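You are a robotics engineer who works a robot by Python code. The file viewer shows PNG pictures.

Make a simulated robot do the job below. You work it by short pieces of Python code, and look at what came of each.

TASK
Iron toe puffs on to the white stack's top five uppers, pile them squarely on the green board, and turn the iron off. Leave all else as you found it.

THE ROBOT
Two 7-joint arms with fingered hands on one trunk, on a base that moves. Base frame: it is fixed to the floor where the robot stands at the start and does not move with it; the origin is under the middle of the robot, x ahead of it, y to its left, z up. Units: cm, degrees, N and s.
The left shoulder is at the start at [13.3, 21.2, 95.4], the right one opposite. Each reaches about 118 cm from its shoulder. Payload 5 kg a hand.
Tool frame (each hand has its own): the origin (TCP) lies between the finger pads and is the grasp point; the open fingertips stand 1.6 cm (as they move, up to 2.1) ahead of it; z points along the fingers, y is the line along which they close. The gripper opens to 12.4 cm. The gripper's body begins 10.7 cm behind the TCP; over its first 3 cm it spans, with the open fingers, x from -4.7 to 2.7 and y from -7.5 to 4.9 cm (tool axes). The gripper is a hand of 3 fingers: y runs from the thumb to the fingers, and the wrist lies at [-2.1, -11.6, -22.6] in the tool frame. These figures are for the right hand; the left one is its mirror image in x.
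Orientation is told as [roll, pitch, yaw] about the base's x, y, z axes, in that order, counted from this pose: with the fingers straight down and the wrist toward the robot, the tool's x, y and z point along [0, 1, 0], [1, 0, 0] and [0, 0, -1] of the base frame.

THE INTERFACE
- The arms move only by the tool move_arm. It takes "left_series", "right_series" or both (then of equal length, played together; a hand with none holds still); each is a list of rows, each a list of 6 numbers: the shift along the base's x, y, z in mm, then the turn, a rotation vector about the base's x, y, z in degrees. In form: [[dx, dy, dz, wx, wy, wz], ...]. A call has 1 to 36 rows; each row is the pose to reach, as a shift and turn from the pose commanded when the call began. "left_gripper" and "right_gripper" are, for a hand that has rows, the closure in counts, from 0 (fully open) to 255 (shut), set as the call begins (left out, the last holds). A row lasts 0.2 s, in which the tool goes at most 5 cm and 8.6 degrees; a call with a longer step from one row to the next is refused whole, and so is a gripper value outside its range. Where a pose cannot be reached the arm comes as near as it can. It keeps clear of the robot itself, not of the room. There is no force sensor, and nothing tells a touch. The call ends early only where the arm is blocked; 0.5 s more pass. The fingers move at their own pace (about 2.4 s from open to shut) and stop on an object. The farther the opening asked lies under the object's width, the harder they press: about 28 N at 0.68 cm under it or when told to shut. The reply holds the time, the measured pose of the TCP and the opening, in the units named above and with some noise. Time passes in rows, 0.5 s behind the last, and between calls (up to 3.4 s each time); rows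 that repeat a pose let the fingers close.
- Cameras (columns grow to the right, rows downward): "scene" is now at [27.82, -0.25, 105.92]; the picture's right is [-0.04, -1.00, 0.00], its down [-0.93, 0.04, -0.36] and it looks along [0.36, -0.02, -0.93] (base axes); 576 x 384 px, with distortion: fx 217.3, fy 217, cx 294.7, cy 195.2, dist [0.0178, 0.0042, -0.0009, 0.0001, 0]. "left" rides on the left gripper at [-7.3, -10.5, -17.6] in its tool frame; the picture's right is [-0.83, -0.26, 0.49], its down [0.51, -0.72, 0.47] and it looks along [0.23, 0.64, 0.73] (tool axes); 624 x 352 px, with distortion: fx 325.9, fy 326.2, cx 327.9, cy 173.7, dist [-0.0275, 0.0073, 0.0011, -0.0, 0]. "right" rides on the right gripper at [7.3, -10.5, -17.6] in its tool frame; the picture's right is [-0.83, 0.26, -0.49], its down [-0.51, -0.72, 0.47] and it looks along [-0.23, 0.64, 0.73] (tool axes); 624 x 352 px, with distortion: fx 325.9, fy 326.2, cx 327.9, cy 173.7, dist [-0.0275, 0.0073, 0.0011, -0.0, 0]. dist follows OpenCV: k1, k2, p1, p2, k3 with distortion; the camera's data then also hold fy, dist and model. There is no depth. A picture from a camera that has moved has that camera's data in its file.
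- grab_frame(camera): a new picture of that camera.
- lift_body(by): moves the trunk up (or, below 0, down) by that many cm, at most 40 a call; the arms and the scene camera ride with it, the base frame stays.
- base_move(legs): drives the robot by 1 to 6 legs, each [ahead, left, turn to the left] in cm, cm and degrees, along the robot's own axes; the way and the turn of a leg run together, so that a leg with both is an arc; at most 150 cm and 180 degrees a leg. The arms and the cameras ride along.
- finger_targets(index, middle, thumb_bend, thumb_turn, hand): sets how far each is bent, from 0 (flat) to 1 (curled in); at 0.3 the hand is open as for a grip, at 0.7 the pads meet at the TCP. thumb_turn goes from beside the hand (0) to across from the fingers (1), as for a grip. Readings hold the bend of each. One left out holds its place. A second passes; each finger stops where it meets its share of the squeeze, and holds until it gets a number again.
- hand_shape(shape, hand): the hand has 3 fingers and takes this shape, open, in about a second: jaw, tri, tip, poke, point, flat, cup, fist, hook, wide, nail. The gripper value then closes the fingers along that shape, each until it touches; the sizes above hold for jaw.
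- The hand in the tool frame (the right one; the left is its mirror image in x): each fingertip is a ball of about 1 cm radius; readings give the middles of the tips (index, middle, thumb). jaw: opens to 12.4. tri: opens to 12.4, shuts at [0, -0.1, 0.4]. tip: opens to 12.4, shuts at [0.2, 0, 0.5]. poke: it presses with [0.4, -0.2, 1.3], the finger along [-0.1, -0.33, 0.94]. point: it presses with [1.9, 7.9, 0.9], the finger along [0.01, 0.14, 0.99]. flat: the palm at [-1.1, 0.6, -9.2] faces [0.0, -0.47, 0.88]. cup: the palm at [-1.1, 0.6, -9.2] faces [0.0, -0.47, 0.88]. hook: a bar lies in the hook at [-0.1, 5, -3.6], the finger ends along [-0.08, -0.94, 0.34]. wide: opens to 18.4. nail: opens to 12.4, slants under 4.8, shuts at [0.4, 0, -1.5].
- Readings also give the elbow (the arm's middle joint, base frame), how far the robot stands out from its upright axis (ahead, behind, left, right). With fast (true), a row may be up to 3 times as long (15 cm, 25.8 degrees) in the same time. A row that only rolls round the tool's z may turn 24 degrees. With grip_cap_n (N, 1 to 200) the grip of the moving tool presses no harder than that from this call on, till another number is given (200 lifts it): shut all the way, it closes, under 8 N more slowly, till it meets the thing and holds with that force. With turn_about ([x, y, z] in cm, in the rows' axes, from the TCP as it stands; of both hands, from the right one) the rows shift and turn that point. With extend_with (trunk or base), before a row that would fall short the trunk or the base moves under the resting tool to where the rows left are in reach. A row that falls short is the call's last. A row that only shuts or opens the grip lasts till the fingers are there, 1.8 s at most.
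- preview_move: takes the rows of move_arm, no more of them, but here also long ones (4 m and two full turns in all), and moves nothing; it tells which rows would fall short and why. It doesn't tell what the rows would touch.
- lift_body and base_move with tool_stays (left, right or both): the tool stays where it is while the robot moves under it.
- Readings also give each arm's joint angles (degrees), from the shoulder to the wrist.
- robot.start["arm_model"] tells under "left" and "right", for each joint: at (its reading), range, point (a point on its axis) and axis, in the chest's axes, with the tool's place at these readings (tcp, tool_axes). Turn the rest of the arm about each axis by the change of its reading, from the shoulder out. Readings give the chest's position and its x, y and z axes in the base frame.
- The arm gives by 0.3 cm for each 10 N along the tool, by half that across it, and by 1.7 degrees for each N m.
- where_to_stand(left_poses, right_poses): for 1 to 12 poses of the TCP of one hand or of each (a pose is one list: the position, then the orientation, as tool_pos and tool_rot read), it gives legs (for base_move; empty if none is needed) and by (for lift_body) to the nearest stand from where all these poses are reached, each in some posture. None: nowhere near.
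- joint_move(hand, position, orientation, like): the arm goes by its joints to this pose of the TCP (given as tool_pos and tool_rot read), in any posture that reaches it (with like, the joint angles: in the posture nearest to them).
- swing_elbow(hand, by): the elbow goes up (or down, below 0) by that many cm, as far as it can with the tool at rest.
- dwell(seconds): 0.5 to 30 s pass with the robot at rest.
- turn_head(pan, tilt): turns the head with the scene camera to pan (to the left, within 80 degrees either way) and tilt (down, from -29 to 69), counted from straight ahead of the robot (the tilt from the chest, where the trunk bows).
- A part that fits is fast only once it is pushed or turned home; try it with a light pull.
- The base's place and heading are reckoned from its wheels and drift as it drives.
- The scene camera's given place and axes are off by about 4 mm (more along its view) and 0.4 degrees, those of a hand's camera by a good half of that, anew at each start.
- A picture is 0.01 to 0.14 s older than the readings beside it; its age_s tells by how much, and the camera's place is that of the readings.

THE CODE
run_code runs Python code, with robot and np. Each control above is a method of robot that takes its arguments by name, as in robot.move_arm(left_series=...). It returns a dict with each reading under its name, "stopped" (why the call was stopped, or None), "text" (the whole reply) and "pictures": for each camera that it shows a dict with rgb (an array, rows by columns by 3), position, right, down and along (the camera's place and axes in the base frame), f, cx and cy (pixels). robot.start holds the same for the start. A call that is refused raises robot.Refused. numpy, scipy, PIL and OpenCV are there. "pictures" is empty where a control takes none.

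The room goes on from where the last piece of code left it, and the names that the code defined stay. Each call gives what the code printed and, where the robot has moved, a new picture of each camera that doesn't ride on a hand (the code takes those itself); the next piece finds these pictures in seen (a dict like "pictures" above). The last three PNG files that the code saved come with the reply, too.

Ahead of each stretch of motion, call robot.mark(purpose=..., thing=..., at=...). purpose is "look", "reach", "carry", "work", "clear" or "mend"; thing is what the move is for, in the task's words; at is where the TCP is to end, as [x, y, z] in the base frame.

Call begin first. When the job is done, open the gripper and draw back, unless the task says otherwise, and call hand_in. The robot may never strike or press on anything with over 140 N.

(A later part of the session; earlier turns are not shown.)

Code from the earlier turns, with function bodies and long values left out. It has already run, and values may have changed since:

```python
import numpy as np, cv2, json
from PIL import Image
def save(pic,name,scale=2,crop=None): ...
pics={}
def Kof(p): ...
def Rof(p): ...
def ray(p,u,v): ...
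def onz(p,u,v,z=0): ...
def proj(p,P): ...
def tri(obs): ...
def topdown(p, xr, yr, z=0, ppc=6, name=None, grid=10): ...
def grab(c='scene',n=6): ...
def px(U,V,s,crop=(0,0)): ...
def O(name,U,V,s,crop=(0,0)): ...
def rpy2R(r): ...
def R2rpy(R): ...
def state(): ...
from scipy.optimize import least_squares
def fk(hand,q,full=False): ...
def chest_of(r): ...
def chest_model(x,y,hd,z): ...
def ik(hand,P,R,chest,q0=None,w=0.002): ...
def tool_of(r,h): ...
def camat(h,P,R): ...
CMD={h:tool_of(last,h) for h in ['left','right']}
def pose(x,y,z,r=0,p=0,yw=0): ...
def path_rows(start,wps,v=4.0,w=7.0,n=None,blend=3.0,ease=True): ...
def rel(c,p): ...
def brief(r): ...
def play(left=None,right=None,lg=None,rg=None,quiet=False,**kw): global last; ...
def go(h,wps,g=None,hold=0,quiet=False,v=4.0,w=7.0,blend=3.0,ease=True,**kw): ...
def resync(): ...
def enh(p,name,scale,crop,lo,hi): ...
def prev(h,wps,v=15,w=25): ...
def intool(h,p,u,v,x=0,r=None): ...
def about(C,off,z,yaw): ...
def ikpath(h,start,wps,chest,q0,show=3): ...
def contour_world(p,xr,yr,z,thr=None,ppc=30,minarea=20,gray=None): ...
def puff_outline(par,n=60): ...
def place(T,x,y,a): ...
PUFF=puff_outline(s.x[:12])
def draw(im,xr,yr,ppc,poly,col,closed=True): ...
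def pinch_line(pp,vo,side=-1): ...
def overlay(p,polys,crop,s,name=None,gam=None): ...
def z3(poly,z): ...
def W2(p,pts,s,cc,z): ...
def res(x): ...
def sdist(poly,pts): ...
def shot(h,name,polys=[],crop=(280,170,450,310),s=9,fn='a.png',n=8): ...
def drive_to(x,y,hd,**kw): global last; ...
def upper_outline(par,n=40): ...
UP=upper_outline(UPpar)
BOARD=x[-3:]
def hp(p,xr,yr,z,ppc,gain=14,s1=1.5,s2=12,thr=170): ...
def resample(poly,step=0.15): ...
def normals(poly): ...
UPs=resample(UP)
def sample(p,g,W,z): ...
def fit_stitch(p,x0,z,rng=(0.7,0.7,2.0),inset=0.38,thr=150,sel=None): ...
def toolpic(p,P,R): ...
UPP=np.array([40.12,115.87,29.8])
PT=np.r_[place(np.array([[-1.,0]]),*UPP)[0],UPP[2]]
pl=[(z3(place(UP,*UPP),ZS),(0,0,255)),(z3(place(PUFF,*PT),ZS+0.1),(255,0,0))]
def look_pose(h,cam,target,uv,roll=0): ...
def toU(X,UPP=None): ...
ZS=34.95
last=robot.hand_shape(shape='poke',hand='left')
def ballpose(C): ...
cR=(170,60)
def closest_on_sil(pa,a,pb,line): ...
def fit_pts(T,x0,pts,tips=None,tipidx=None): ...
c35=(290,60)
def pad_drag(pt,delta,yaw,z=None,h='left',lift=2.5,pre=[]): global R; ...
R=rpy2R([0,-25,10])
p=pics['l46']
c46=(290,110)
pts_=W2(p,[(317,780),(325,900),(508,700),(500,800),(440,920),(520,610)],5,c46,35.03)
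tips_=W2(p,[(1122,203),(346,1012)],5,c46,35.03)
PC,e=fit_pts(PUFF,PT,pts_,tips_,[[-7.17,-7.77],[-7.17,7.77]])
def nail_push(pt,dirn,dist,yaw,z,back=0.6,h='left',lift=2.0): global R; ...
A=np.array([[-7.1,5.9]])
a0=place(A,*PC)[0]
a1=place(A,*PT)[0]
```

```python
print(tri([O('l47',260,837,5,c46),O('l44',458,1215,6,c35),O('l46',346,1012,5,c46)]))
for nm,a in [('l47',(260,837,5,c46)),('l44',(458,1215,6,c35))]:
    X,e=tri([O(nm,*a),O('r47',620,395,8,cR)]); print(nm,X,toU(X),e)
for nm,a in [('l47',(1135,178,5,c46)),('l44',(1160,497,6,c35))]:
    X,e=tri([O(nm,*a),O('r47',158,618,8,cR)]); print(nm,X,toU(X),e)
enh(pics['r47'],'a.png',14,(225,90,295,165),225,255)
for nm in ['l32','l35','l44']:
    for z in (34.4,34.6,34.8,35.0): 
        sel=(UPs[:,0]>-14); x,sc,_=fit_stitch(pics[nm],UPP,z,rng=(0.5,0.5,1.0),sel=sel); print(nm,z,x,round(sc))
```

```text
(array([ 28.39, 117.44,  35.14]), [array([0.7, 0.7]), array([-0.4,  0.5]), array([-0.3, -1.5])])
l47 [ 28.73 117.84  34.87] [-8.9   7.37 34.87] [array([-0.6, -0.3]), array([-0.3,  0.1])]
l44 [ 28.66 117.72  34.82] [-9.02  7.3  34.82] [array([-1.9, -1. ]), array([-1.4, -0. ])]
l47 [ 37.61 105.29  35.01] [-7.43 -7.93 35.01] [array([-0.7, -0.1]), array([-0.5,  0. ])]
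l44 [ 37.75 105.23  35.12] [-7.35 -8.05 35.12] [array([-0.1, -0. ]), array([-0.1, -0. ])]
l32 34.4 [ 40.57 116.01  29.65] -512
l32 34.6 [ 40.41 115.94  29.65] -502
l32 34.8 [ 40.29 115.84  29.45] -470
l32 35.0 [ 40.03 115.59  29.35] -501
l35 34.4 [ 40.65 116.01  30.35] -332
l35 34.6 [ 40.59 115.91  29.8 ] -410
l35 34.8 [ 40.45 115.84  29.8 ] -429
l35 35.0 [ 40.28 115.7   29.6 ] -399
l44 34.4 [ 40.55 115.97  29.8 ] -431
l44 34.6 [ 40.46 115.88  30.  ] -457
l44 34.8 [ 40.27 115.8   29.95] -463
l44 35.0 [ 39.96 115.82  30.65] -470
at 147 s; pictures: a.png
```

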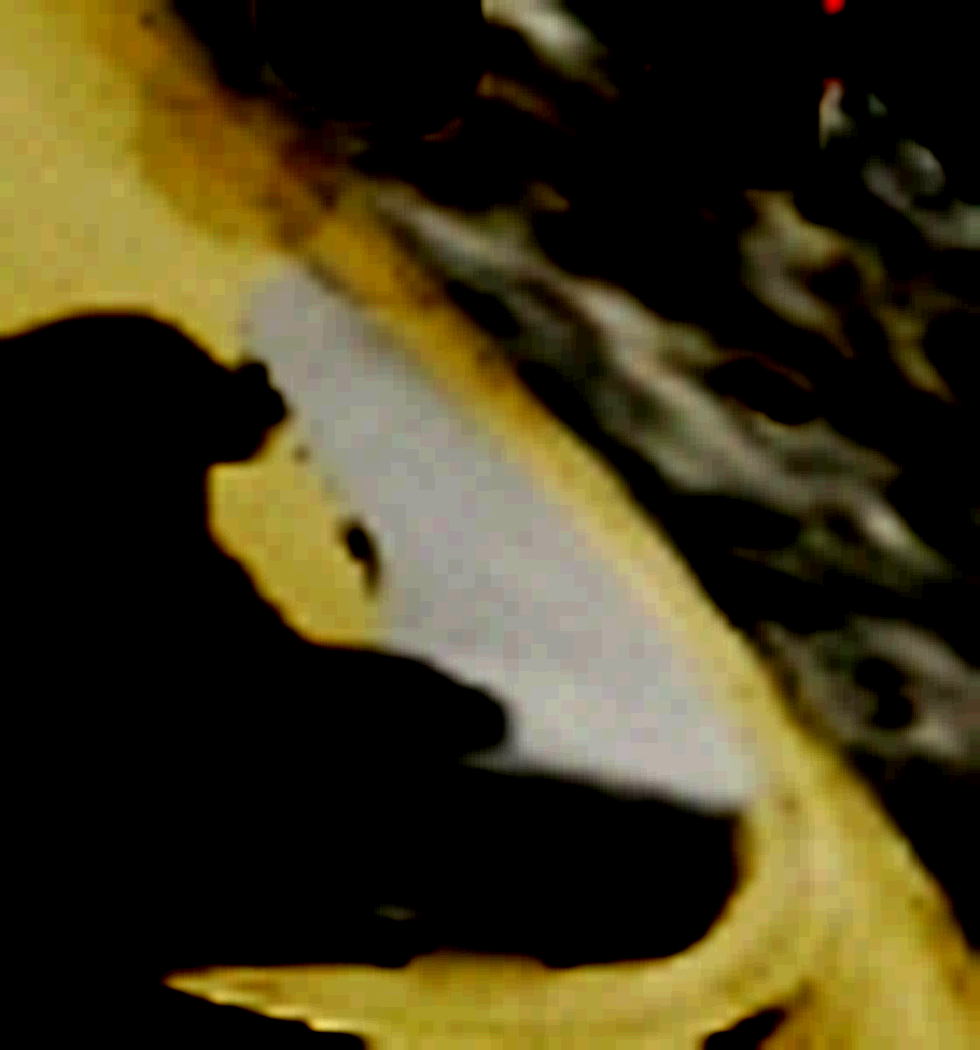

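```python
a=topdown(pics['r9'],(40,70),(-15,5),2.6,30,None,grid=2); b=topdown(pics['r19'],(40,70),(-15,5),2.6,30,None,grid=2); c=topdown(pics['r15'],(40,70),(-15,5),2.6,30,None,grid=2)
Image.fromarray(np.hstack([a,b,c])).save('a.png')
ch=chest_of(last)
for wps in ([pose(64,80,42,0,-10,110),pose(66,40,32,0,0,95),pose(60,5,24,0,0,90),pose(57.5,-6.75,20,0,0,90),pose(57.5,-6.75,12.6,0,0,90)],):
    print(prev('right',wps,v=5,w=8))
    q=ikpath('right',CMD['right'],wps,ch,last['right_joint angles'],4)
```

```text
25 rows: every row is in reach
0 [ 57. 101.  41.] [  1. -23. 129.] [ 58.  39.   8.  93.  83. -67. -51.] err 0.0 0.0 dq 8 el [62. 45. 47.]
4 [63. 82. 42.] [  0. -11. 112.] [ 30.  40.  31. 116.  71. -70. -30.] err 0.0 0.0 dq 6 el [62. 27. 48.]
8 [65. 62. 38.] [  0.  -6. 103.] [  8.  26.  49. 127.  72. -71. -35.] err 0.0 0.0 dq 5 el [52. 11. 49.]
12 [66. 43. 33.] [ 0. -1. 96.] [ -7.   9.  60. 127.  78. -69. -51.] err 0.0 0.0 dq 4 el [39. -0. 54.]
16 [63. 24. 28.] [ 0.  0. 93.] [-15.  -6.  66. 118.  89. -69. -75.] err 0.0 0.0 dq 7 el [26. -4. 59.]
20 [60.  5. 24.] [ 0.  0. 90.] [ -18.  -12.   71.  100.  100.  -75. -100.] err 0.0 0.0 dq 6 el [21. -5. 62.]
24 [58. -7. 13.] [ 0.  0. 90.] [ -13.   -8.   71.   72.  101.  -78. -121.] err 0.0 0.0 dq 7 el [25. -3. 58.]
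at 147 s; pictures: scene, a.png
```

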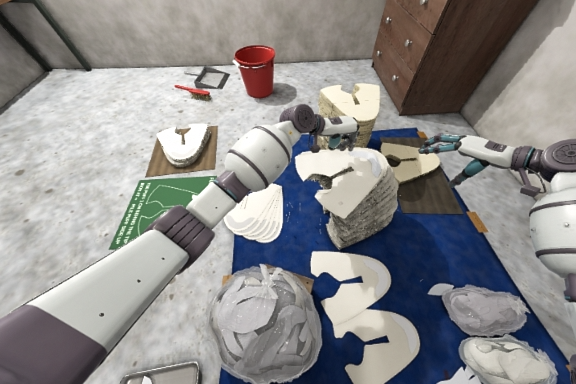

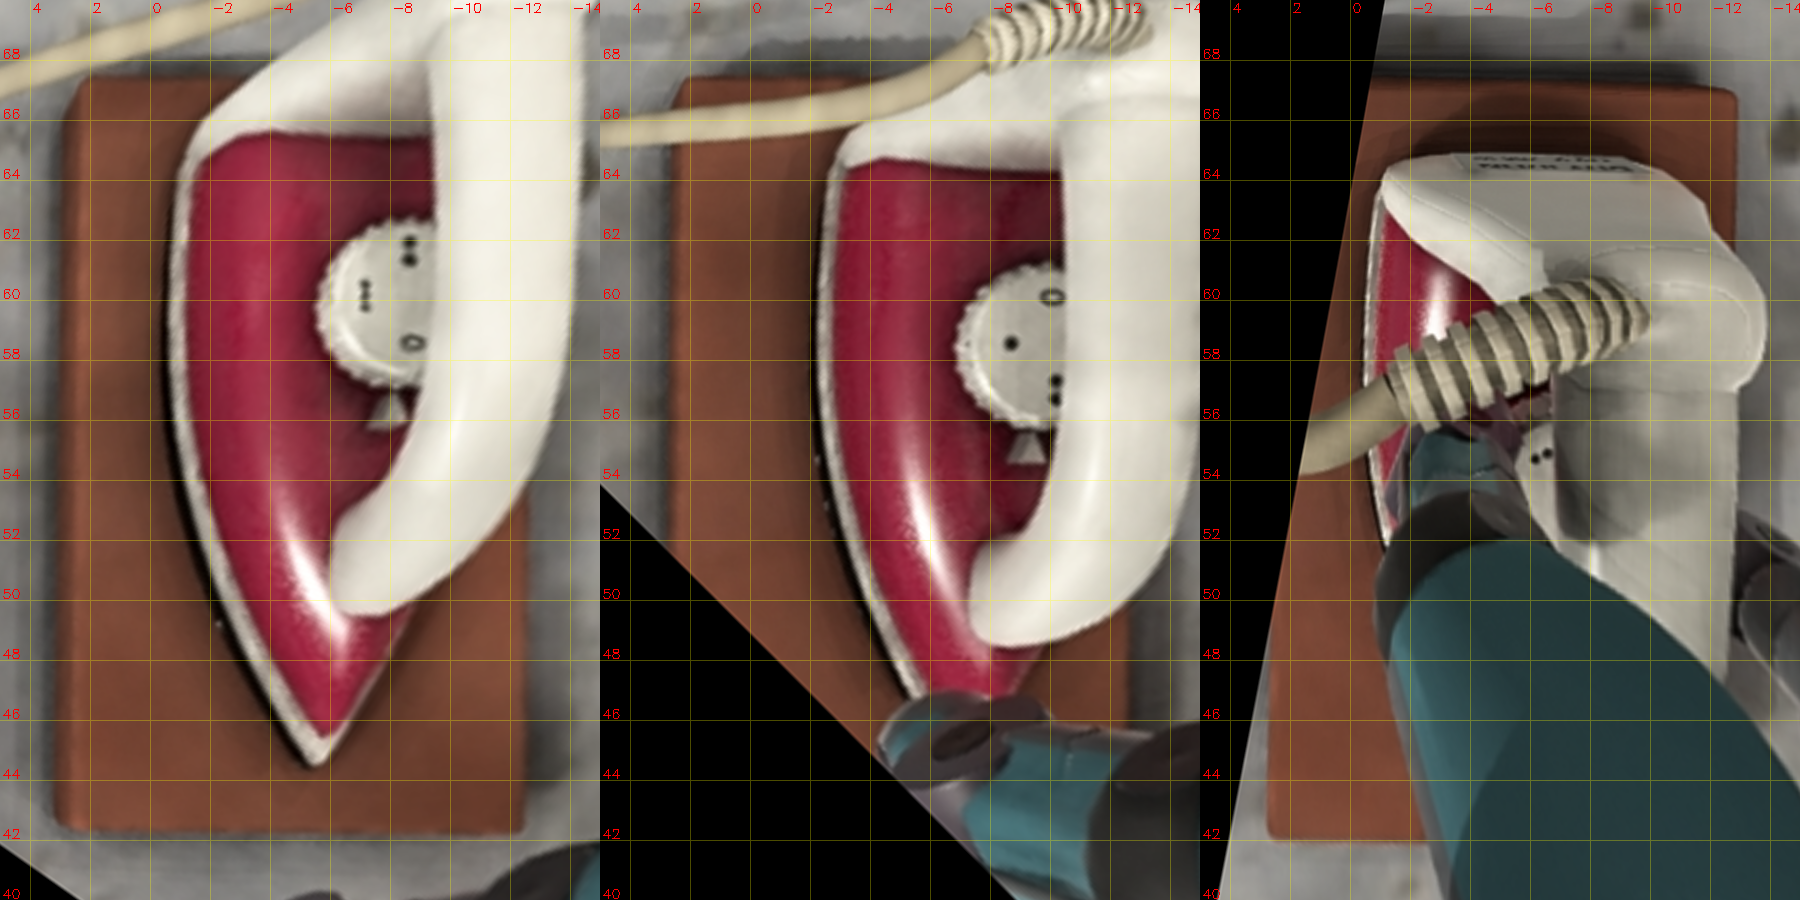

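```python
import inspect
brief(last)
ps=grab('scene'); save(ps,'a_scene.png',2)
pr=grab('right'); save(pr,'a_right.png',2)
pL=grab('left'); save(pL,'a_left.png',2)
print(last['text'][:3000])
```

```text
left [29.0, 116.68, 38.13] [0.1, -24.8, 22.1] w 0.01 q [90.3, 11.2, -40.7, 71.2, -109.5, 47.5, 138.2] cmd-err [ 0.01 -0.03 -0.18]
right [55.69, 105.24, 40.64] [0.2, -25.8, 133.7] w 11.91 q [65.1, 36.6, 4.3, 84.4, 86.2, -68.4, -58.4] cmd-err [ 0.14 -0.06  0.07]
t 146.5 base [8.23, 22.49, 85.6] chest [9.48, 37.79, 83.79] stopped None
clock: 146.5
left_tool_pos: [29.0, 116.68, 38.13]
left_tool_rot: [0.1, -24.8, 22.1]
left_gripper_width: 0.01
left_shape: poke
left_bend: [0.71, 0.93, 1.0, 1.0]
left_fingertips: [[-0.53, 0.03, 0.33], [1.35, -0.31, -5.67], [-0.77, -0.48, -4.95]]
left_joint angles: [90.3, 11.2, -40.7, 71.2, -109.5, 47.5, 138.2]
left_elbow: [-15.97, 75.25, 49.33]
right_tool_pos: [55.69, 105.24, 40.64]
right_tool_rot: [0.2, -25.8, 133.7]
right_gripper_width: 11.91
right_shape: jaw
right_bend: [0.3, 0.3, 0.29, 0.97]
right_fingertips: [[0.85, 7.0, 0.45], [-1.51, 7.17, 0.38], [-0.05, -7.18, 0.23]]
right_joint angles: [65.1, 36.6, 4.3, 84.4, 86.2, -68.4, -58.4]
right_elbow: [60.52, 50.27, 46.77]
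left joints allow a turn about the tool's z of: [100.0, -40.0]
trunk travel left (down, up): [-2.0, 54.3]
robot x, y, heading: [8.23, 22.49, 85.6]
stands out: [100.1, 29.7, 37.5, 66.5]
chest position: [9.48, 37.79, 83.79]
chest axes: [[0.0528, 0.6712, -0.7394], [-0.9969, 0.0785, 0.0001], [0.0581, 0.7371, 0.6733]]
head pan, tilt: [5.0, 54.9]
at 147 s; pictures: a_scene.png, a_right.png, a_left.png
```

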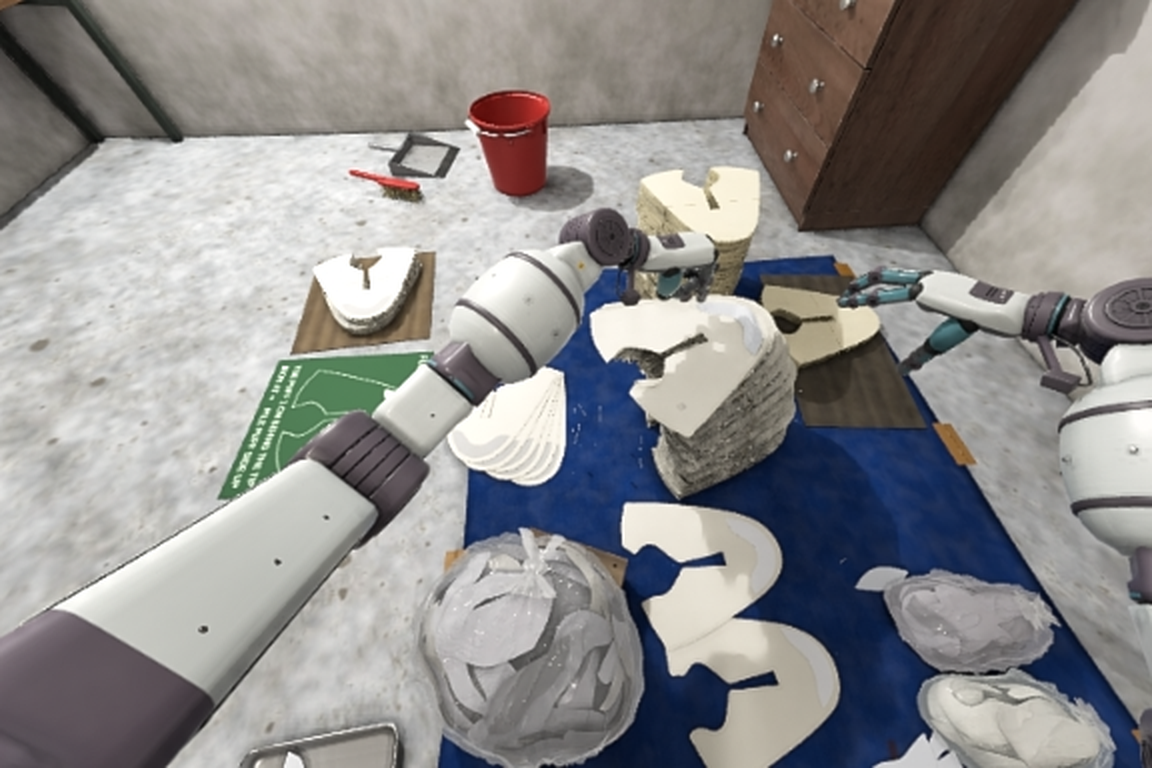

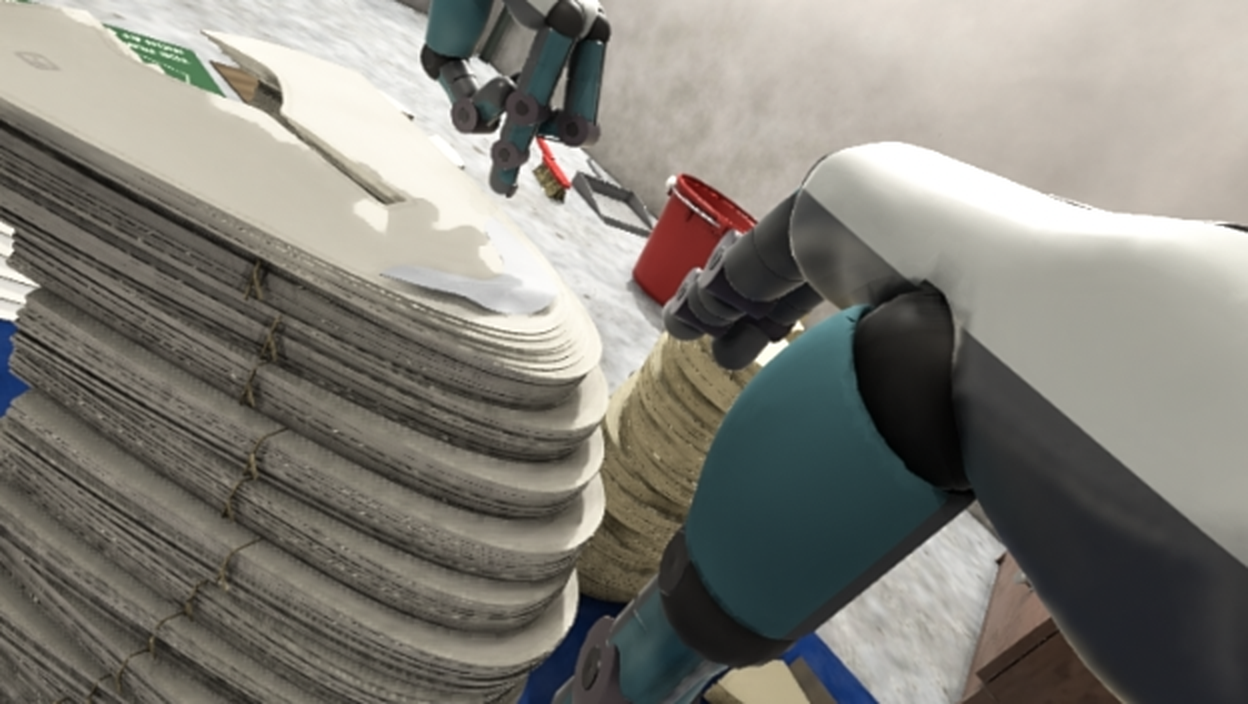

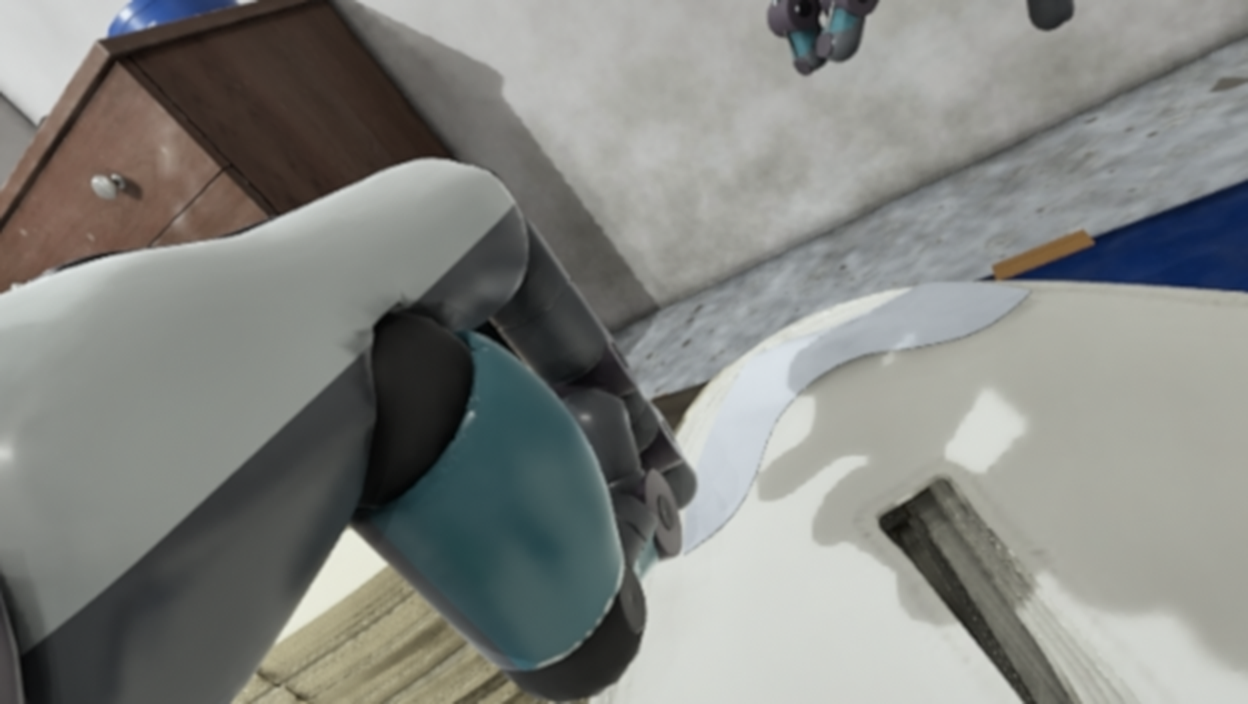

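```python
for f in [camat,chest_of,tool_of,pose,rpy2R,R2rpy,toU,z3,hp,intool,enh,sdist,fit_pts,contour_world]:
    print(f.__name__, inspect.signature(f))
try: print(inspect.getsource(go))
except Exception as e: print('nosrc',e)
print(type(CMD['left']), CMD['left'])
print(UPP,ZS,BOARD,PT)
print(np.round(UP,1).tolist()[:80], len(UP))
ch=chest_of(last); q0=last['left_joint angles']
print(robot.start['arm_model']['left'])
```

```text
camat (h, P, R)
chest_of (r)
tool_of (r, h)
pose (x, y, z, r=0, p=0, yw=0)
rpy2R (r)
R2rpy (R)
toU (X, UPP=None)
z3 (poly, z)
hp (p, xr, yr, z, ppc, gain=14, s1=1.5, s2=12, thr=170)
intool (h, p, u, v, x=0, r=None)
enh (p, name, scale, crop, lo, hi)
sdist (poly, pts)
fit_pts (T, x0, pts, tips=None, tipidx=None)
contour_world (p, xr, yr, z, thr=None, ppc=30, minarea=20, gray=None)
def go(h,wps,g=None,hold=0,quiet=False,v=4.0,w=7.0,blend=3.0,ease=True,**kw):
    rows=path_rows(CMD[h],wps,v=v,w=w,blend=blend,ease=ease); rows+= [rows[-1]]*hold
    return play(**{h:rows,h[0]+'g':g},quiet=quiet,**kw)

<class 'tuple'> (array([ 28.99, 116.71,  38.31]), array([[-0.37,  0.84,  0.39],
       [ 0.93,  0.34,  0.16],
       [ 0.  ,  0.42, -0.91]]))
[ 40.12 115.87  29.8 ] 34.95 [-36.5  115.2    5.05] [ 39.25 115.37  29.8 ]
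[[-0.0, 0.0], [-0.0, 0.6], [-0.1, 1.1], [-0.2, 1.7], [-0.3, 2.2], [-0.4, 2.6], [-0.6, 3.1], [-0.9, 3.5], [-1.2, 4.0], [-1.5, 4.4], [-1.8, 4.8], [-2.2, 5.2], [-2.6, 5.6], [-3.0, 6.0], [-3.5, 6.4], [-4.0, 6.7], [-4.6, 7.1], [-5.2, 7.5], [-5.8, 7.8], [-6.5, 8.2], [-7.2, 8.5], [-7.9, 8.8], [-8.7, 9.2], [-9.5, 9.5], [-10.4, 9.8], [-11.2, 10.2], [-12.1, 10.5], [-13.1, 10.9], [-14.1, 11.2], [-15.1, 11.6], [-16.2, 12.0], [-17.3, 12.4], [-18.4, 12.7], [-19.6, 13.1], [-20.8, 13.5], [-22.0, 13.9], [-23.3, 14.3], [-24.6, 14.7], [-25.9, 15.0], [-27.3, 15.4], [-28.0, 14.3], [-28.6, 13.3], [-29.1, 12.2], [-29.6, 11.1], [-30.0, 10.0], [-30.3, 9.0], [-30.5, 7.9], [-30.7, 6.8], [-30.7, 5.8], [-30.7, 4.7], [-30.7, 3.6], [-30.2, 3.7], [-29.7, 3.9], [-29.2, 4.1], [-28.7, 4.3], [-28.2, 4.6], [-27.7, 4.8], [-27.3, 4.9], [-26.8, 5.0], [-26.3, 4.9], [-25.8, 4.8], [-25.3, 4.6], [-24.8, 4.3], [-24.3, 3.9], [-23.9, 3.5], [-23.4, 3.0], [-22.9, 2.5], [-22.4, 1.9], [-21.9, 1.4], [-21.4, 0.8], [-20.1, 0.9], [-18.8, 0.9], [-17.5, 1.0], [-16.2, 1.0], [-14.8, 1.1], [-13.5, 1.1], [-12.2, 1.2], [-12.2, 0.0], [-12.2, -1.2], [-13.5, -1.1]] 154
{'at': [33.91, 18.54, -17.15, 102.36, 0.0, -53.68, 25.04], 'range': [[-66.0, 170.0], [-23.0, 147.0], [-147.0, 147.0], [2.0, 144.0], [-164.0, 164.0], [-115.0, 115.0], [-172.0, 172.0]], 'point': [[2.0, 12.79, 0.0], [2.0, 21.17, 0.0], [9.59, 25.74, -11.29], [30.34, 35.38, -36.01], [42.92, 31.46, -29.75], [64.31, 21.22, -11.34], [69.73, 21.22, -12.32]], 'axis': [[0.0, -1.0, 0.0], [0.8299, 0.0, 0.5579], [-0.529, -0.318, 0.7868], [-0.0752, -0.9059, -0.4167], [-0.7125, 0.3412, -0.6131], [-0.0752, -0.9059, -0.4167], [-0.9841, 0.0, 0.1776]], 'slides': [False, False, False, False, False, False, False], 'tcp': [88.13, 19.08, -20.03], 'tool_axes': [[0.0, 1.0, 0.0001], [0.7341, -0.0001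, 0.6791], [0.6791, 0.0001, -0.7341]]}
at 147 s; pictures: none, as the robot has not moved
```

```python
ch=chest_of(last); q0=last['left_joint angles']
for end in [pose(17,90,39,0,-40,15),pose(17,86,38,0,-45,30),pose(15,95,39,0,-40,0)]:
    print('---')
    q=ikpath('left',CMD['left'],[pose(24,110,46,0,-28,18),pose(16,97,45,0,-36,18),end],ch,q0,show=4)
    c=camat('left',*end); print('cam',np.round(c['position'],1),'corner',proj(c,[24.2,88.8,35]),'far',proj(c,[9.5,114.5,35]),'toe',proj(c,[40,116,35]),'tcp',proj(c,end[0]))
    P,R=end; print('wrist',np.round(P+R@[2.1,-11.6,-22.6]),'thumb open',np.round(P+R@[0,-7.2,0.2]))
```

```text
---
0 [ 27. 114.  41.] [ -0. -26.  20.] [  89.   15.  -40.   80. -109.   50.  141.] err 0.0 0.0 dq 8 el [-19.  74.  49.]
4 [ 18. 101.  45.] [  0. -34.  18.] [  73.   29.  -33.  107. -103.   48.  143.] err 0.0 0.0 dq 6 el [-31.  64.  45.]
7 [17. 90. 39.] [ -0. -40.  15.] [ 58.  32. -31. 114. -94.  41. 128.] err 0.0 0.0 dq 7 el [-35.  53.  42.]
cam [ 0.2 78.1 45.7] corner [[391.3  227.05]] far [[ 98.09 423.01]] toe [[264.48 235.09]] tcp [[326.5  241.12]]
wrist [-6. 86. 49.] thumb open [12. 89. 34.]
---
0 [ 27. 114.  42.] [ -0. -26.  20.] [  88.   15.  -40.   80. -109.   50.  141.] err 0.0 0.0 dq 9 el [-19.  74.  49.]
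4 [17. 99. 45.] [  0. -35.  18.] [  70.   31.  -32.  110. -102.   46.  143.] err 0.0 0.0 dq 6 el [-33.  61.  45.]
7 [17. 86. 38.] [ -0. -45.  30.] [  44.   30.  -28.  122. -114.   26.  140.] err 0.0 0.0 dq 9 el [-34.  43.  40.]
cam [ 3.4 69.9 43. ] corner [[370.26 230.54]] far [[138.74 354.91]] toe [[300.67 218.75]] tcp [[326.5  241.12]]
wrist [-5. 76. 46.] thumb open [13. 84. 33.]
---
0 [ 27. 114.  42.] [ -0. -26.  20.] [  88.   15.  -40.   80. -109.   50.  141.] err 0.0 0.0 dq 9 el [-19.  74.  49.]
4 [17. 99. 45.] [ -0. -35.  18.] [  71.   30.  -32.  108. -103.   47.  143.] err 0.0 0.0 dq 6 el [-32.  62.  45.]
7 [15. 95. 39.] [ -0. -40.   0.] [ 67.  28. -28.  98. -78.  61. 111.] err 0.0 0.0 dq 10 el [-31.  60.  43.]
cam [-4.3 87.8 45.7] corner [[420.14 198.85]] far [[103.9  462.02]] toe [[247.64 251.41]] tcp [[326.5  241.12]]
wrist [-8. 97. 49.] thumb open [10. 95. 34.]
at 147 s; pictures: none, as the robot has not moved
```

```python
rr=path_rows(CMD['right'],[pose(64,82,42,0,-10,110),pose(66,40,33,0,0,95),pose(61,8,26,0,0,90),pose(57.5,-6.75,21,0,0,90)],v=4.7,w=7,blend=6)
ll=path_rows(CMD['left'],[pose(24,110,45,0,-28,18),pose(16,97,45,0,-38,20),pose(16,85,37.5,0,-48,30)],v=3,w=5,blend=4)
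print(len(rr),len(ll))
robot.mark(purpose='reach',thing='iron',at=[57.5,-6.75,12.6])
play(left=ll,right=rr,rg=90,grip_cap_n=200)
pr=grab('right'); pics['ir1']=pr; save(pr,'a_right.png',2)
pL=grab('left'); pics['heel1']=pL; save(pL,'a_left.png',2)
```

```text
27 15
left [15.97, 85.0, 37.47] [0.4, -48.0, 29.6] w 0.01 q [42.3, 32.9, -29.3, 121.0, -102.4, 20.5, 128.0] cmd-err [-0.03  0.   -0.03]
right [57.57, -6.76, 20.98] [0.0, 0.1, 90.3] w 8.03 q [-35.8, -0.3, 45.9, 82.4, 131.2, -60.6, -126.1] cmd-err [ 0.07 -0.01 -0.02]
t 153.1 base [8.23, 22.49, 85.6] chest [9.46, 37.75, 83.93] stopped None
at 153 s; pictures: scene, a_right.png, a_left.png
```

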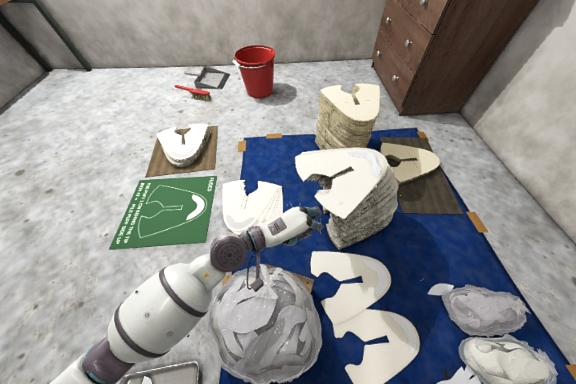

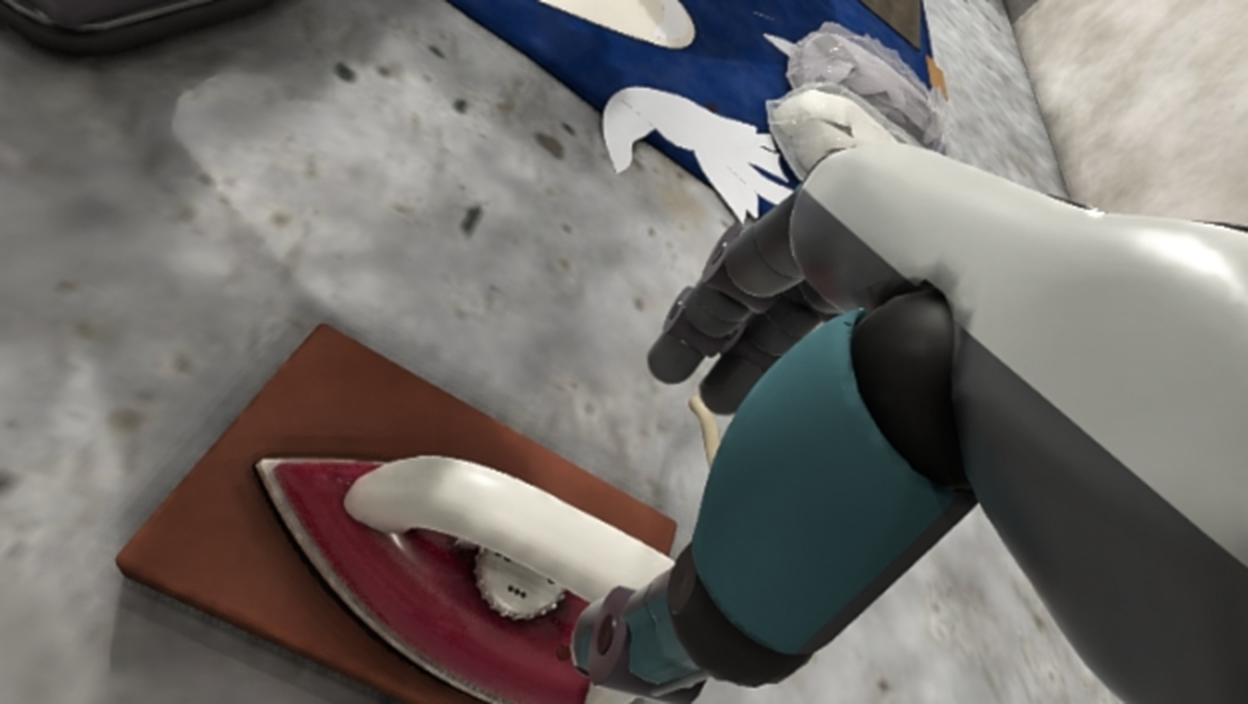

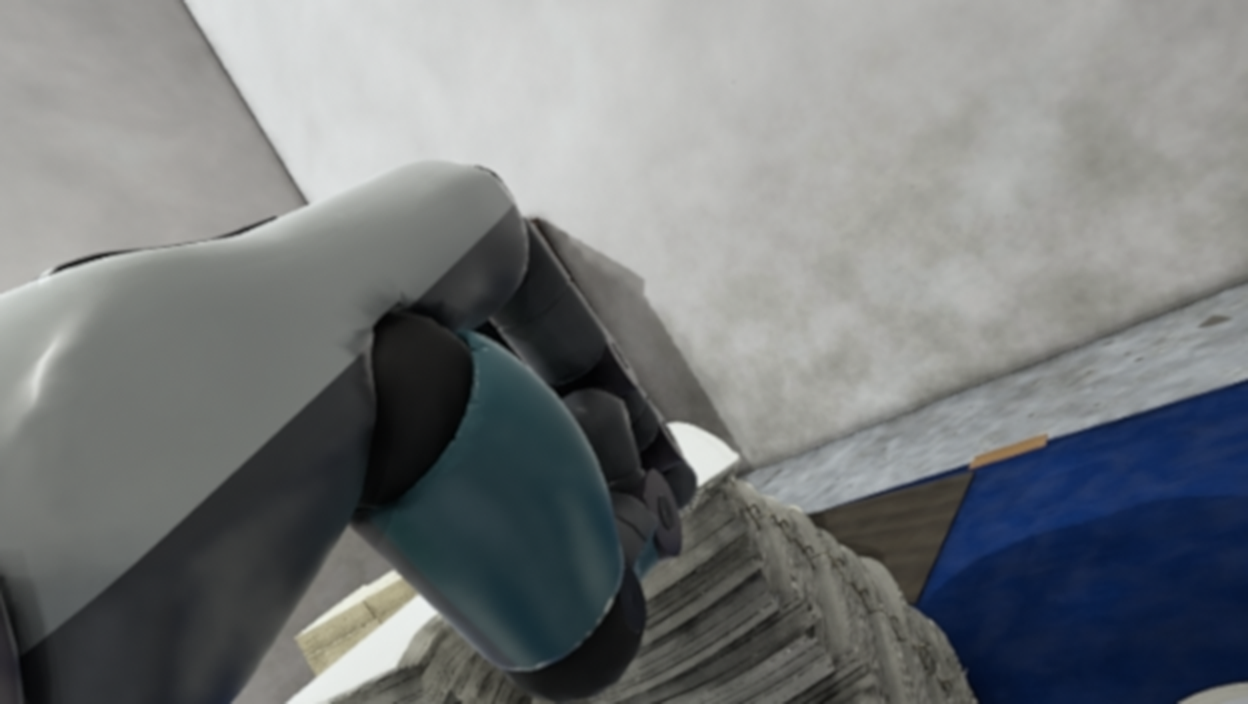

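```python
pr=pics['ir1']
hl=np.array([[52,-6.75,13.9],[57.5,-6.75,13.9],[62,-6.75,13.9]])
overlay(pr,[(hl,(0,255,0)),(np.array([[44.8,-6.9,3.0]]),(0,0,255)),(np.array([[57.77,-6.75,9.2]]),(0,0,255)),(np.array([[42.2,-12.8,2.3],[67.2,-12.8,2.3],[67.2,2.3,2.3],[42.2,2.3,2.3]]),(255,255,0))],(50,150,370,352),4,'a.png')
pL=grab('left',12); pics['heel1']=pL
overlay(pL,[(np.array([[24.2,88.8,35]]),(255,0,0))],(310,195,430,300),10,'b.png')
```

```text
at 153 s; pictures: a.png, b.png
```

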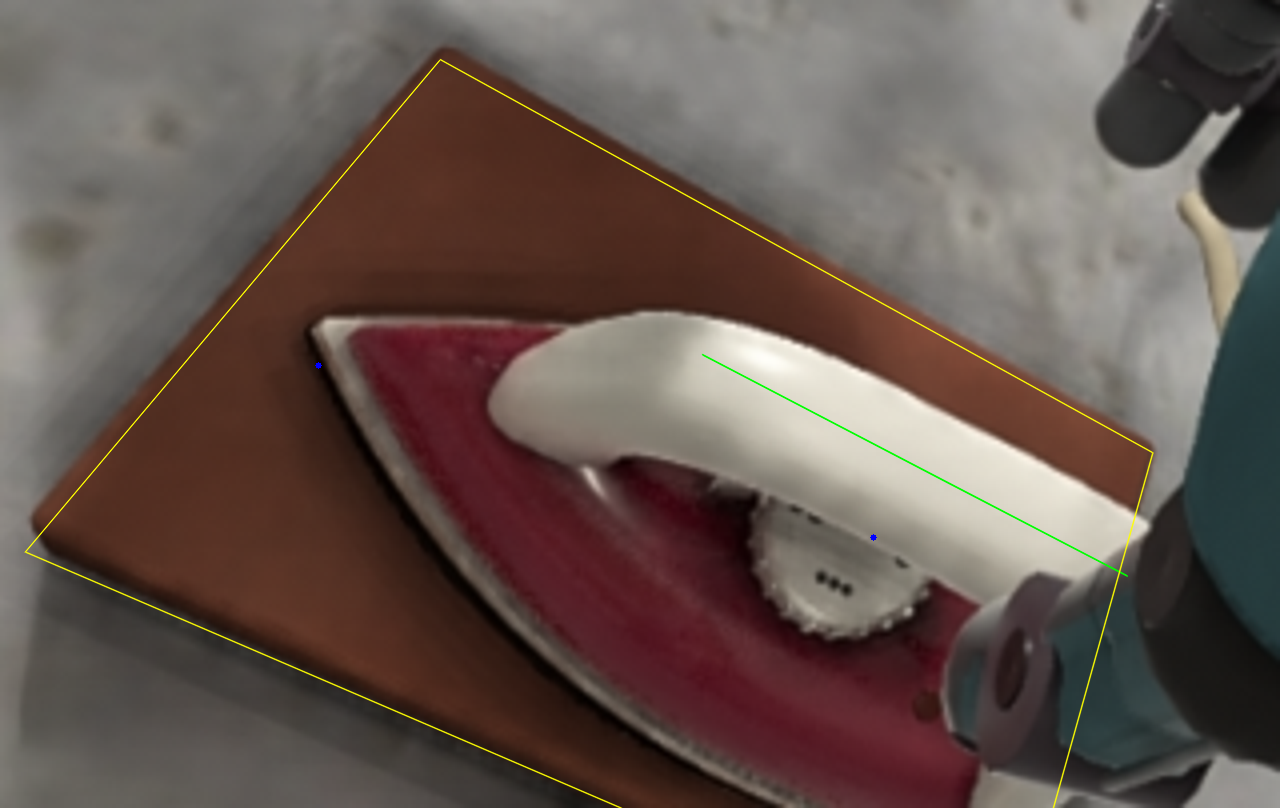

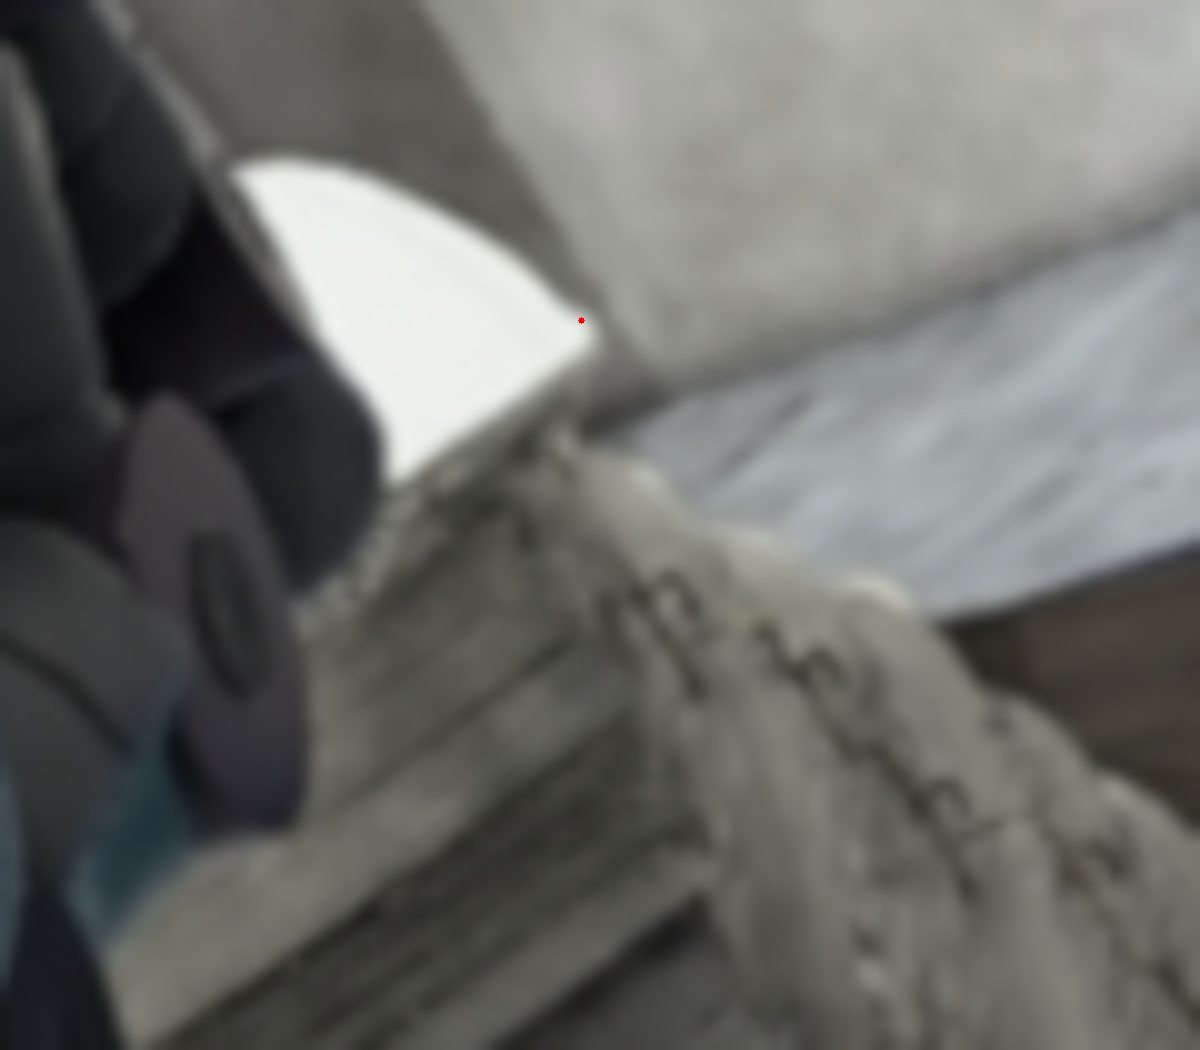

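```python
robot.mark(purpose='reach',thing='iron',at=[57.3,-6.65,12.6])
go('right',[pose(57.3,-6.65,12.6,0,0,89.5)],g=120,v=3)
go('right',[CMD['right']],g=255)
print(last['right_bend'],last['right_fingertips'])
pr=grab('right'); pics['ir2']=pr; save(pr,'a_right.png',2)
```

```text
left [15.96, 85.0, 37.47] [0.3, -48.0, 29.6] w 0.01 q [42.2, 32.8, -29.1, 121.3, -103.0, 20.7, 128.7] cmd-err [-0.04  0.   -0.03]
right [57.38, -6.71, 12.64] [0.0, 0.0, 89.7] w 6.5 q [-27.7, 1.8, 44.0, 72.6, 129.8, -60.1, -130.2] cmd-err [ 0.08 -0.06  0.04]
t 154.5 base [8.23, 22.49, 85.6] chest [9.58, 37.89, 83.67] stopped None
left [15.97, 85.0, 37.47] [0.4, -48.0, 29.6] w 0.01 q [42.2, 32.8, -29.1, 121.3, -103.0, 20.7, 128.7] cmd-err [-0.03  0.   -0.03]
right [57.38, -6.7, 12.6] [-0.1, 0.1, 89.7] w 2.19 q [-27.7, 1.8, 44.0, 72.6, 129.8, -60.0, -130.1] cmd-err [ 0.08 -0.05  0.  ]
t 156.6 base [8.23, 22.49, 85.6] chest [9.59, 37.89, 83.67] stopped None
[0.64, 0.65, 0.62, 1.0] [[0.79, 1.95, 0.54], [-1.63, 1.77, 0.5], [-0.02, -2.48, 0.45]]
at 157 s; pictures: scene, a_right.png
```

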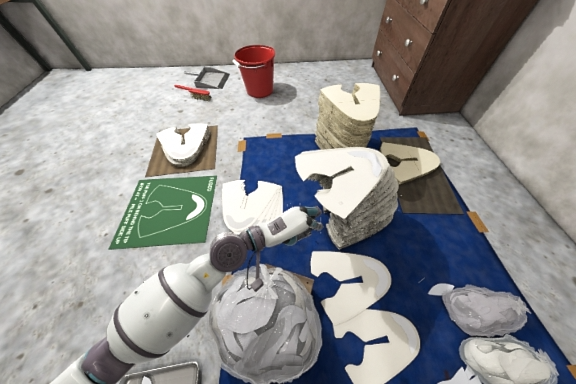

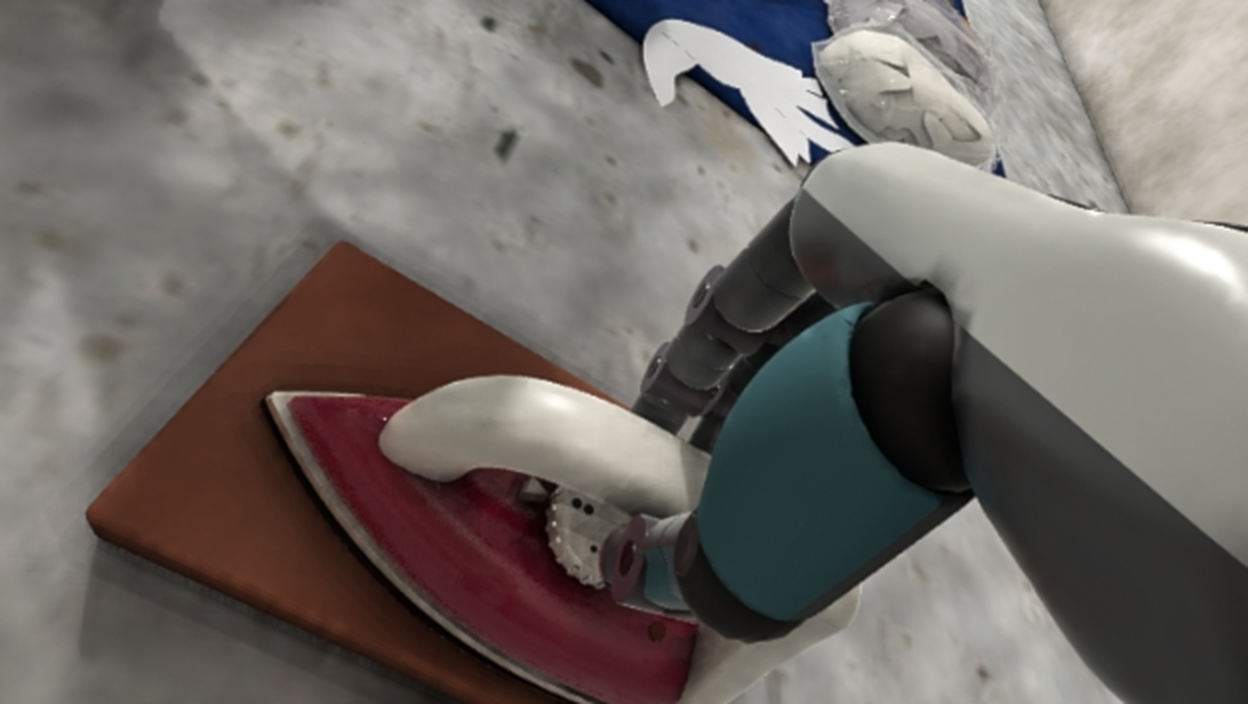

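```python
print('nose before',onz(pics['ir1'],*px(315,326,4,(50,150)),3.5),'after',onz(pics['ir2'],*px(268,396,2),3.5))
print(tri([O('ir1',315,326,4,(50,150)),O('ir2',268,396,2)]))
GR0=tool_of(last,'right')
robot.mark(purpose='carry',thing='iron',at=[36,113,46])
go('right',[pose(57.3,-6.65,17,0,0,89.5),pose(58,0,28,0,0,88)],v=3)
print(last['right_bend'],last['right_fingertips'])
pr=grab('right'); pics['ir3']=pr
a=pics['ir2']['rgb'].astype(float); b=pr['rgb'].astype(float)
Image.fromarray(((a+b)/2).astype(np.uint8)).crop((100,160,450,352)).resize((1400,768),Image.BICUBIC).save('a.png'); save(pr,'a_right.png',2)
```

```text
nose before [44.25 -6.27  3.5 ] after [44.39 -6.21  3.5 ]
(array([44.32, -6.24,  3.49]), [array([0.9, 0.1]), array([-1.1, -0.1])])
left [15.99, 84.99, 37.48] [0.3, -47.9, 29.7] w 0.01 q [42.3, 32.9, -29.4, 120.8, -102.1, 20.3, 127.7] cmd-err [-0.01 -0.01 -0.02]
right [58.0, 0.02, 28.06] [0.2, 0.2, 88.3] w 1.93 q [-45.2, -0.6, 44.2, 98.9, 134.1, -51.8, -117.5] cmd-err [0.   0.02 0.06]
t 158.7 base [8.23, 22.49, 85.6] chest [9.49, 37.75, 84.14] stopped None
[0.65, 0.64, 0.62, 1.0] [[0.96, 1.87, 0.4], [-1.47, 1.89, 0.45], [-0.01, -2.31, 0.29]]
at 159 s; pictures: scene, a.png, a_right.png
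```

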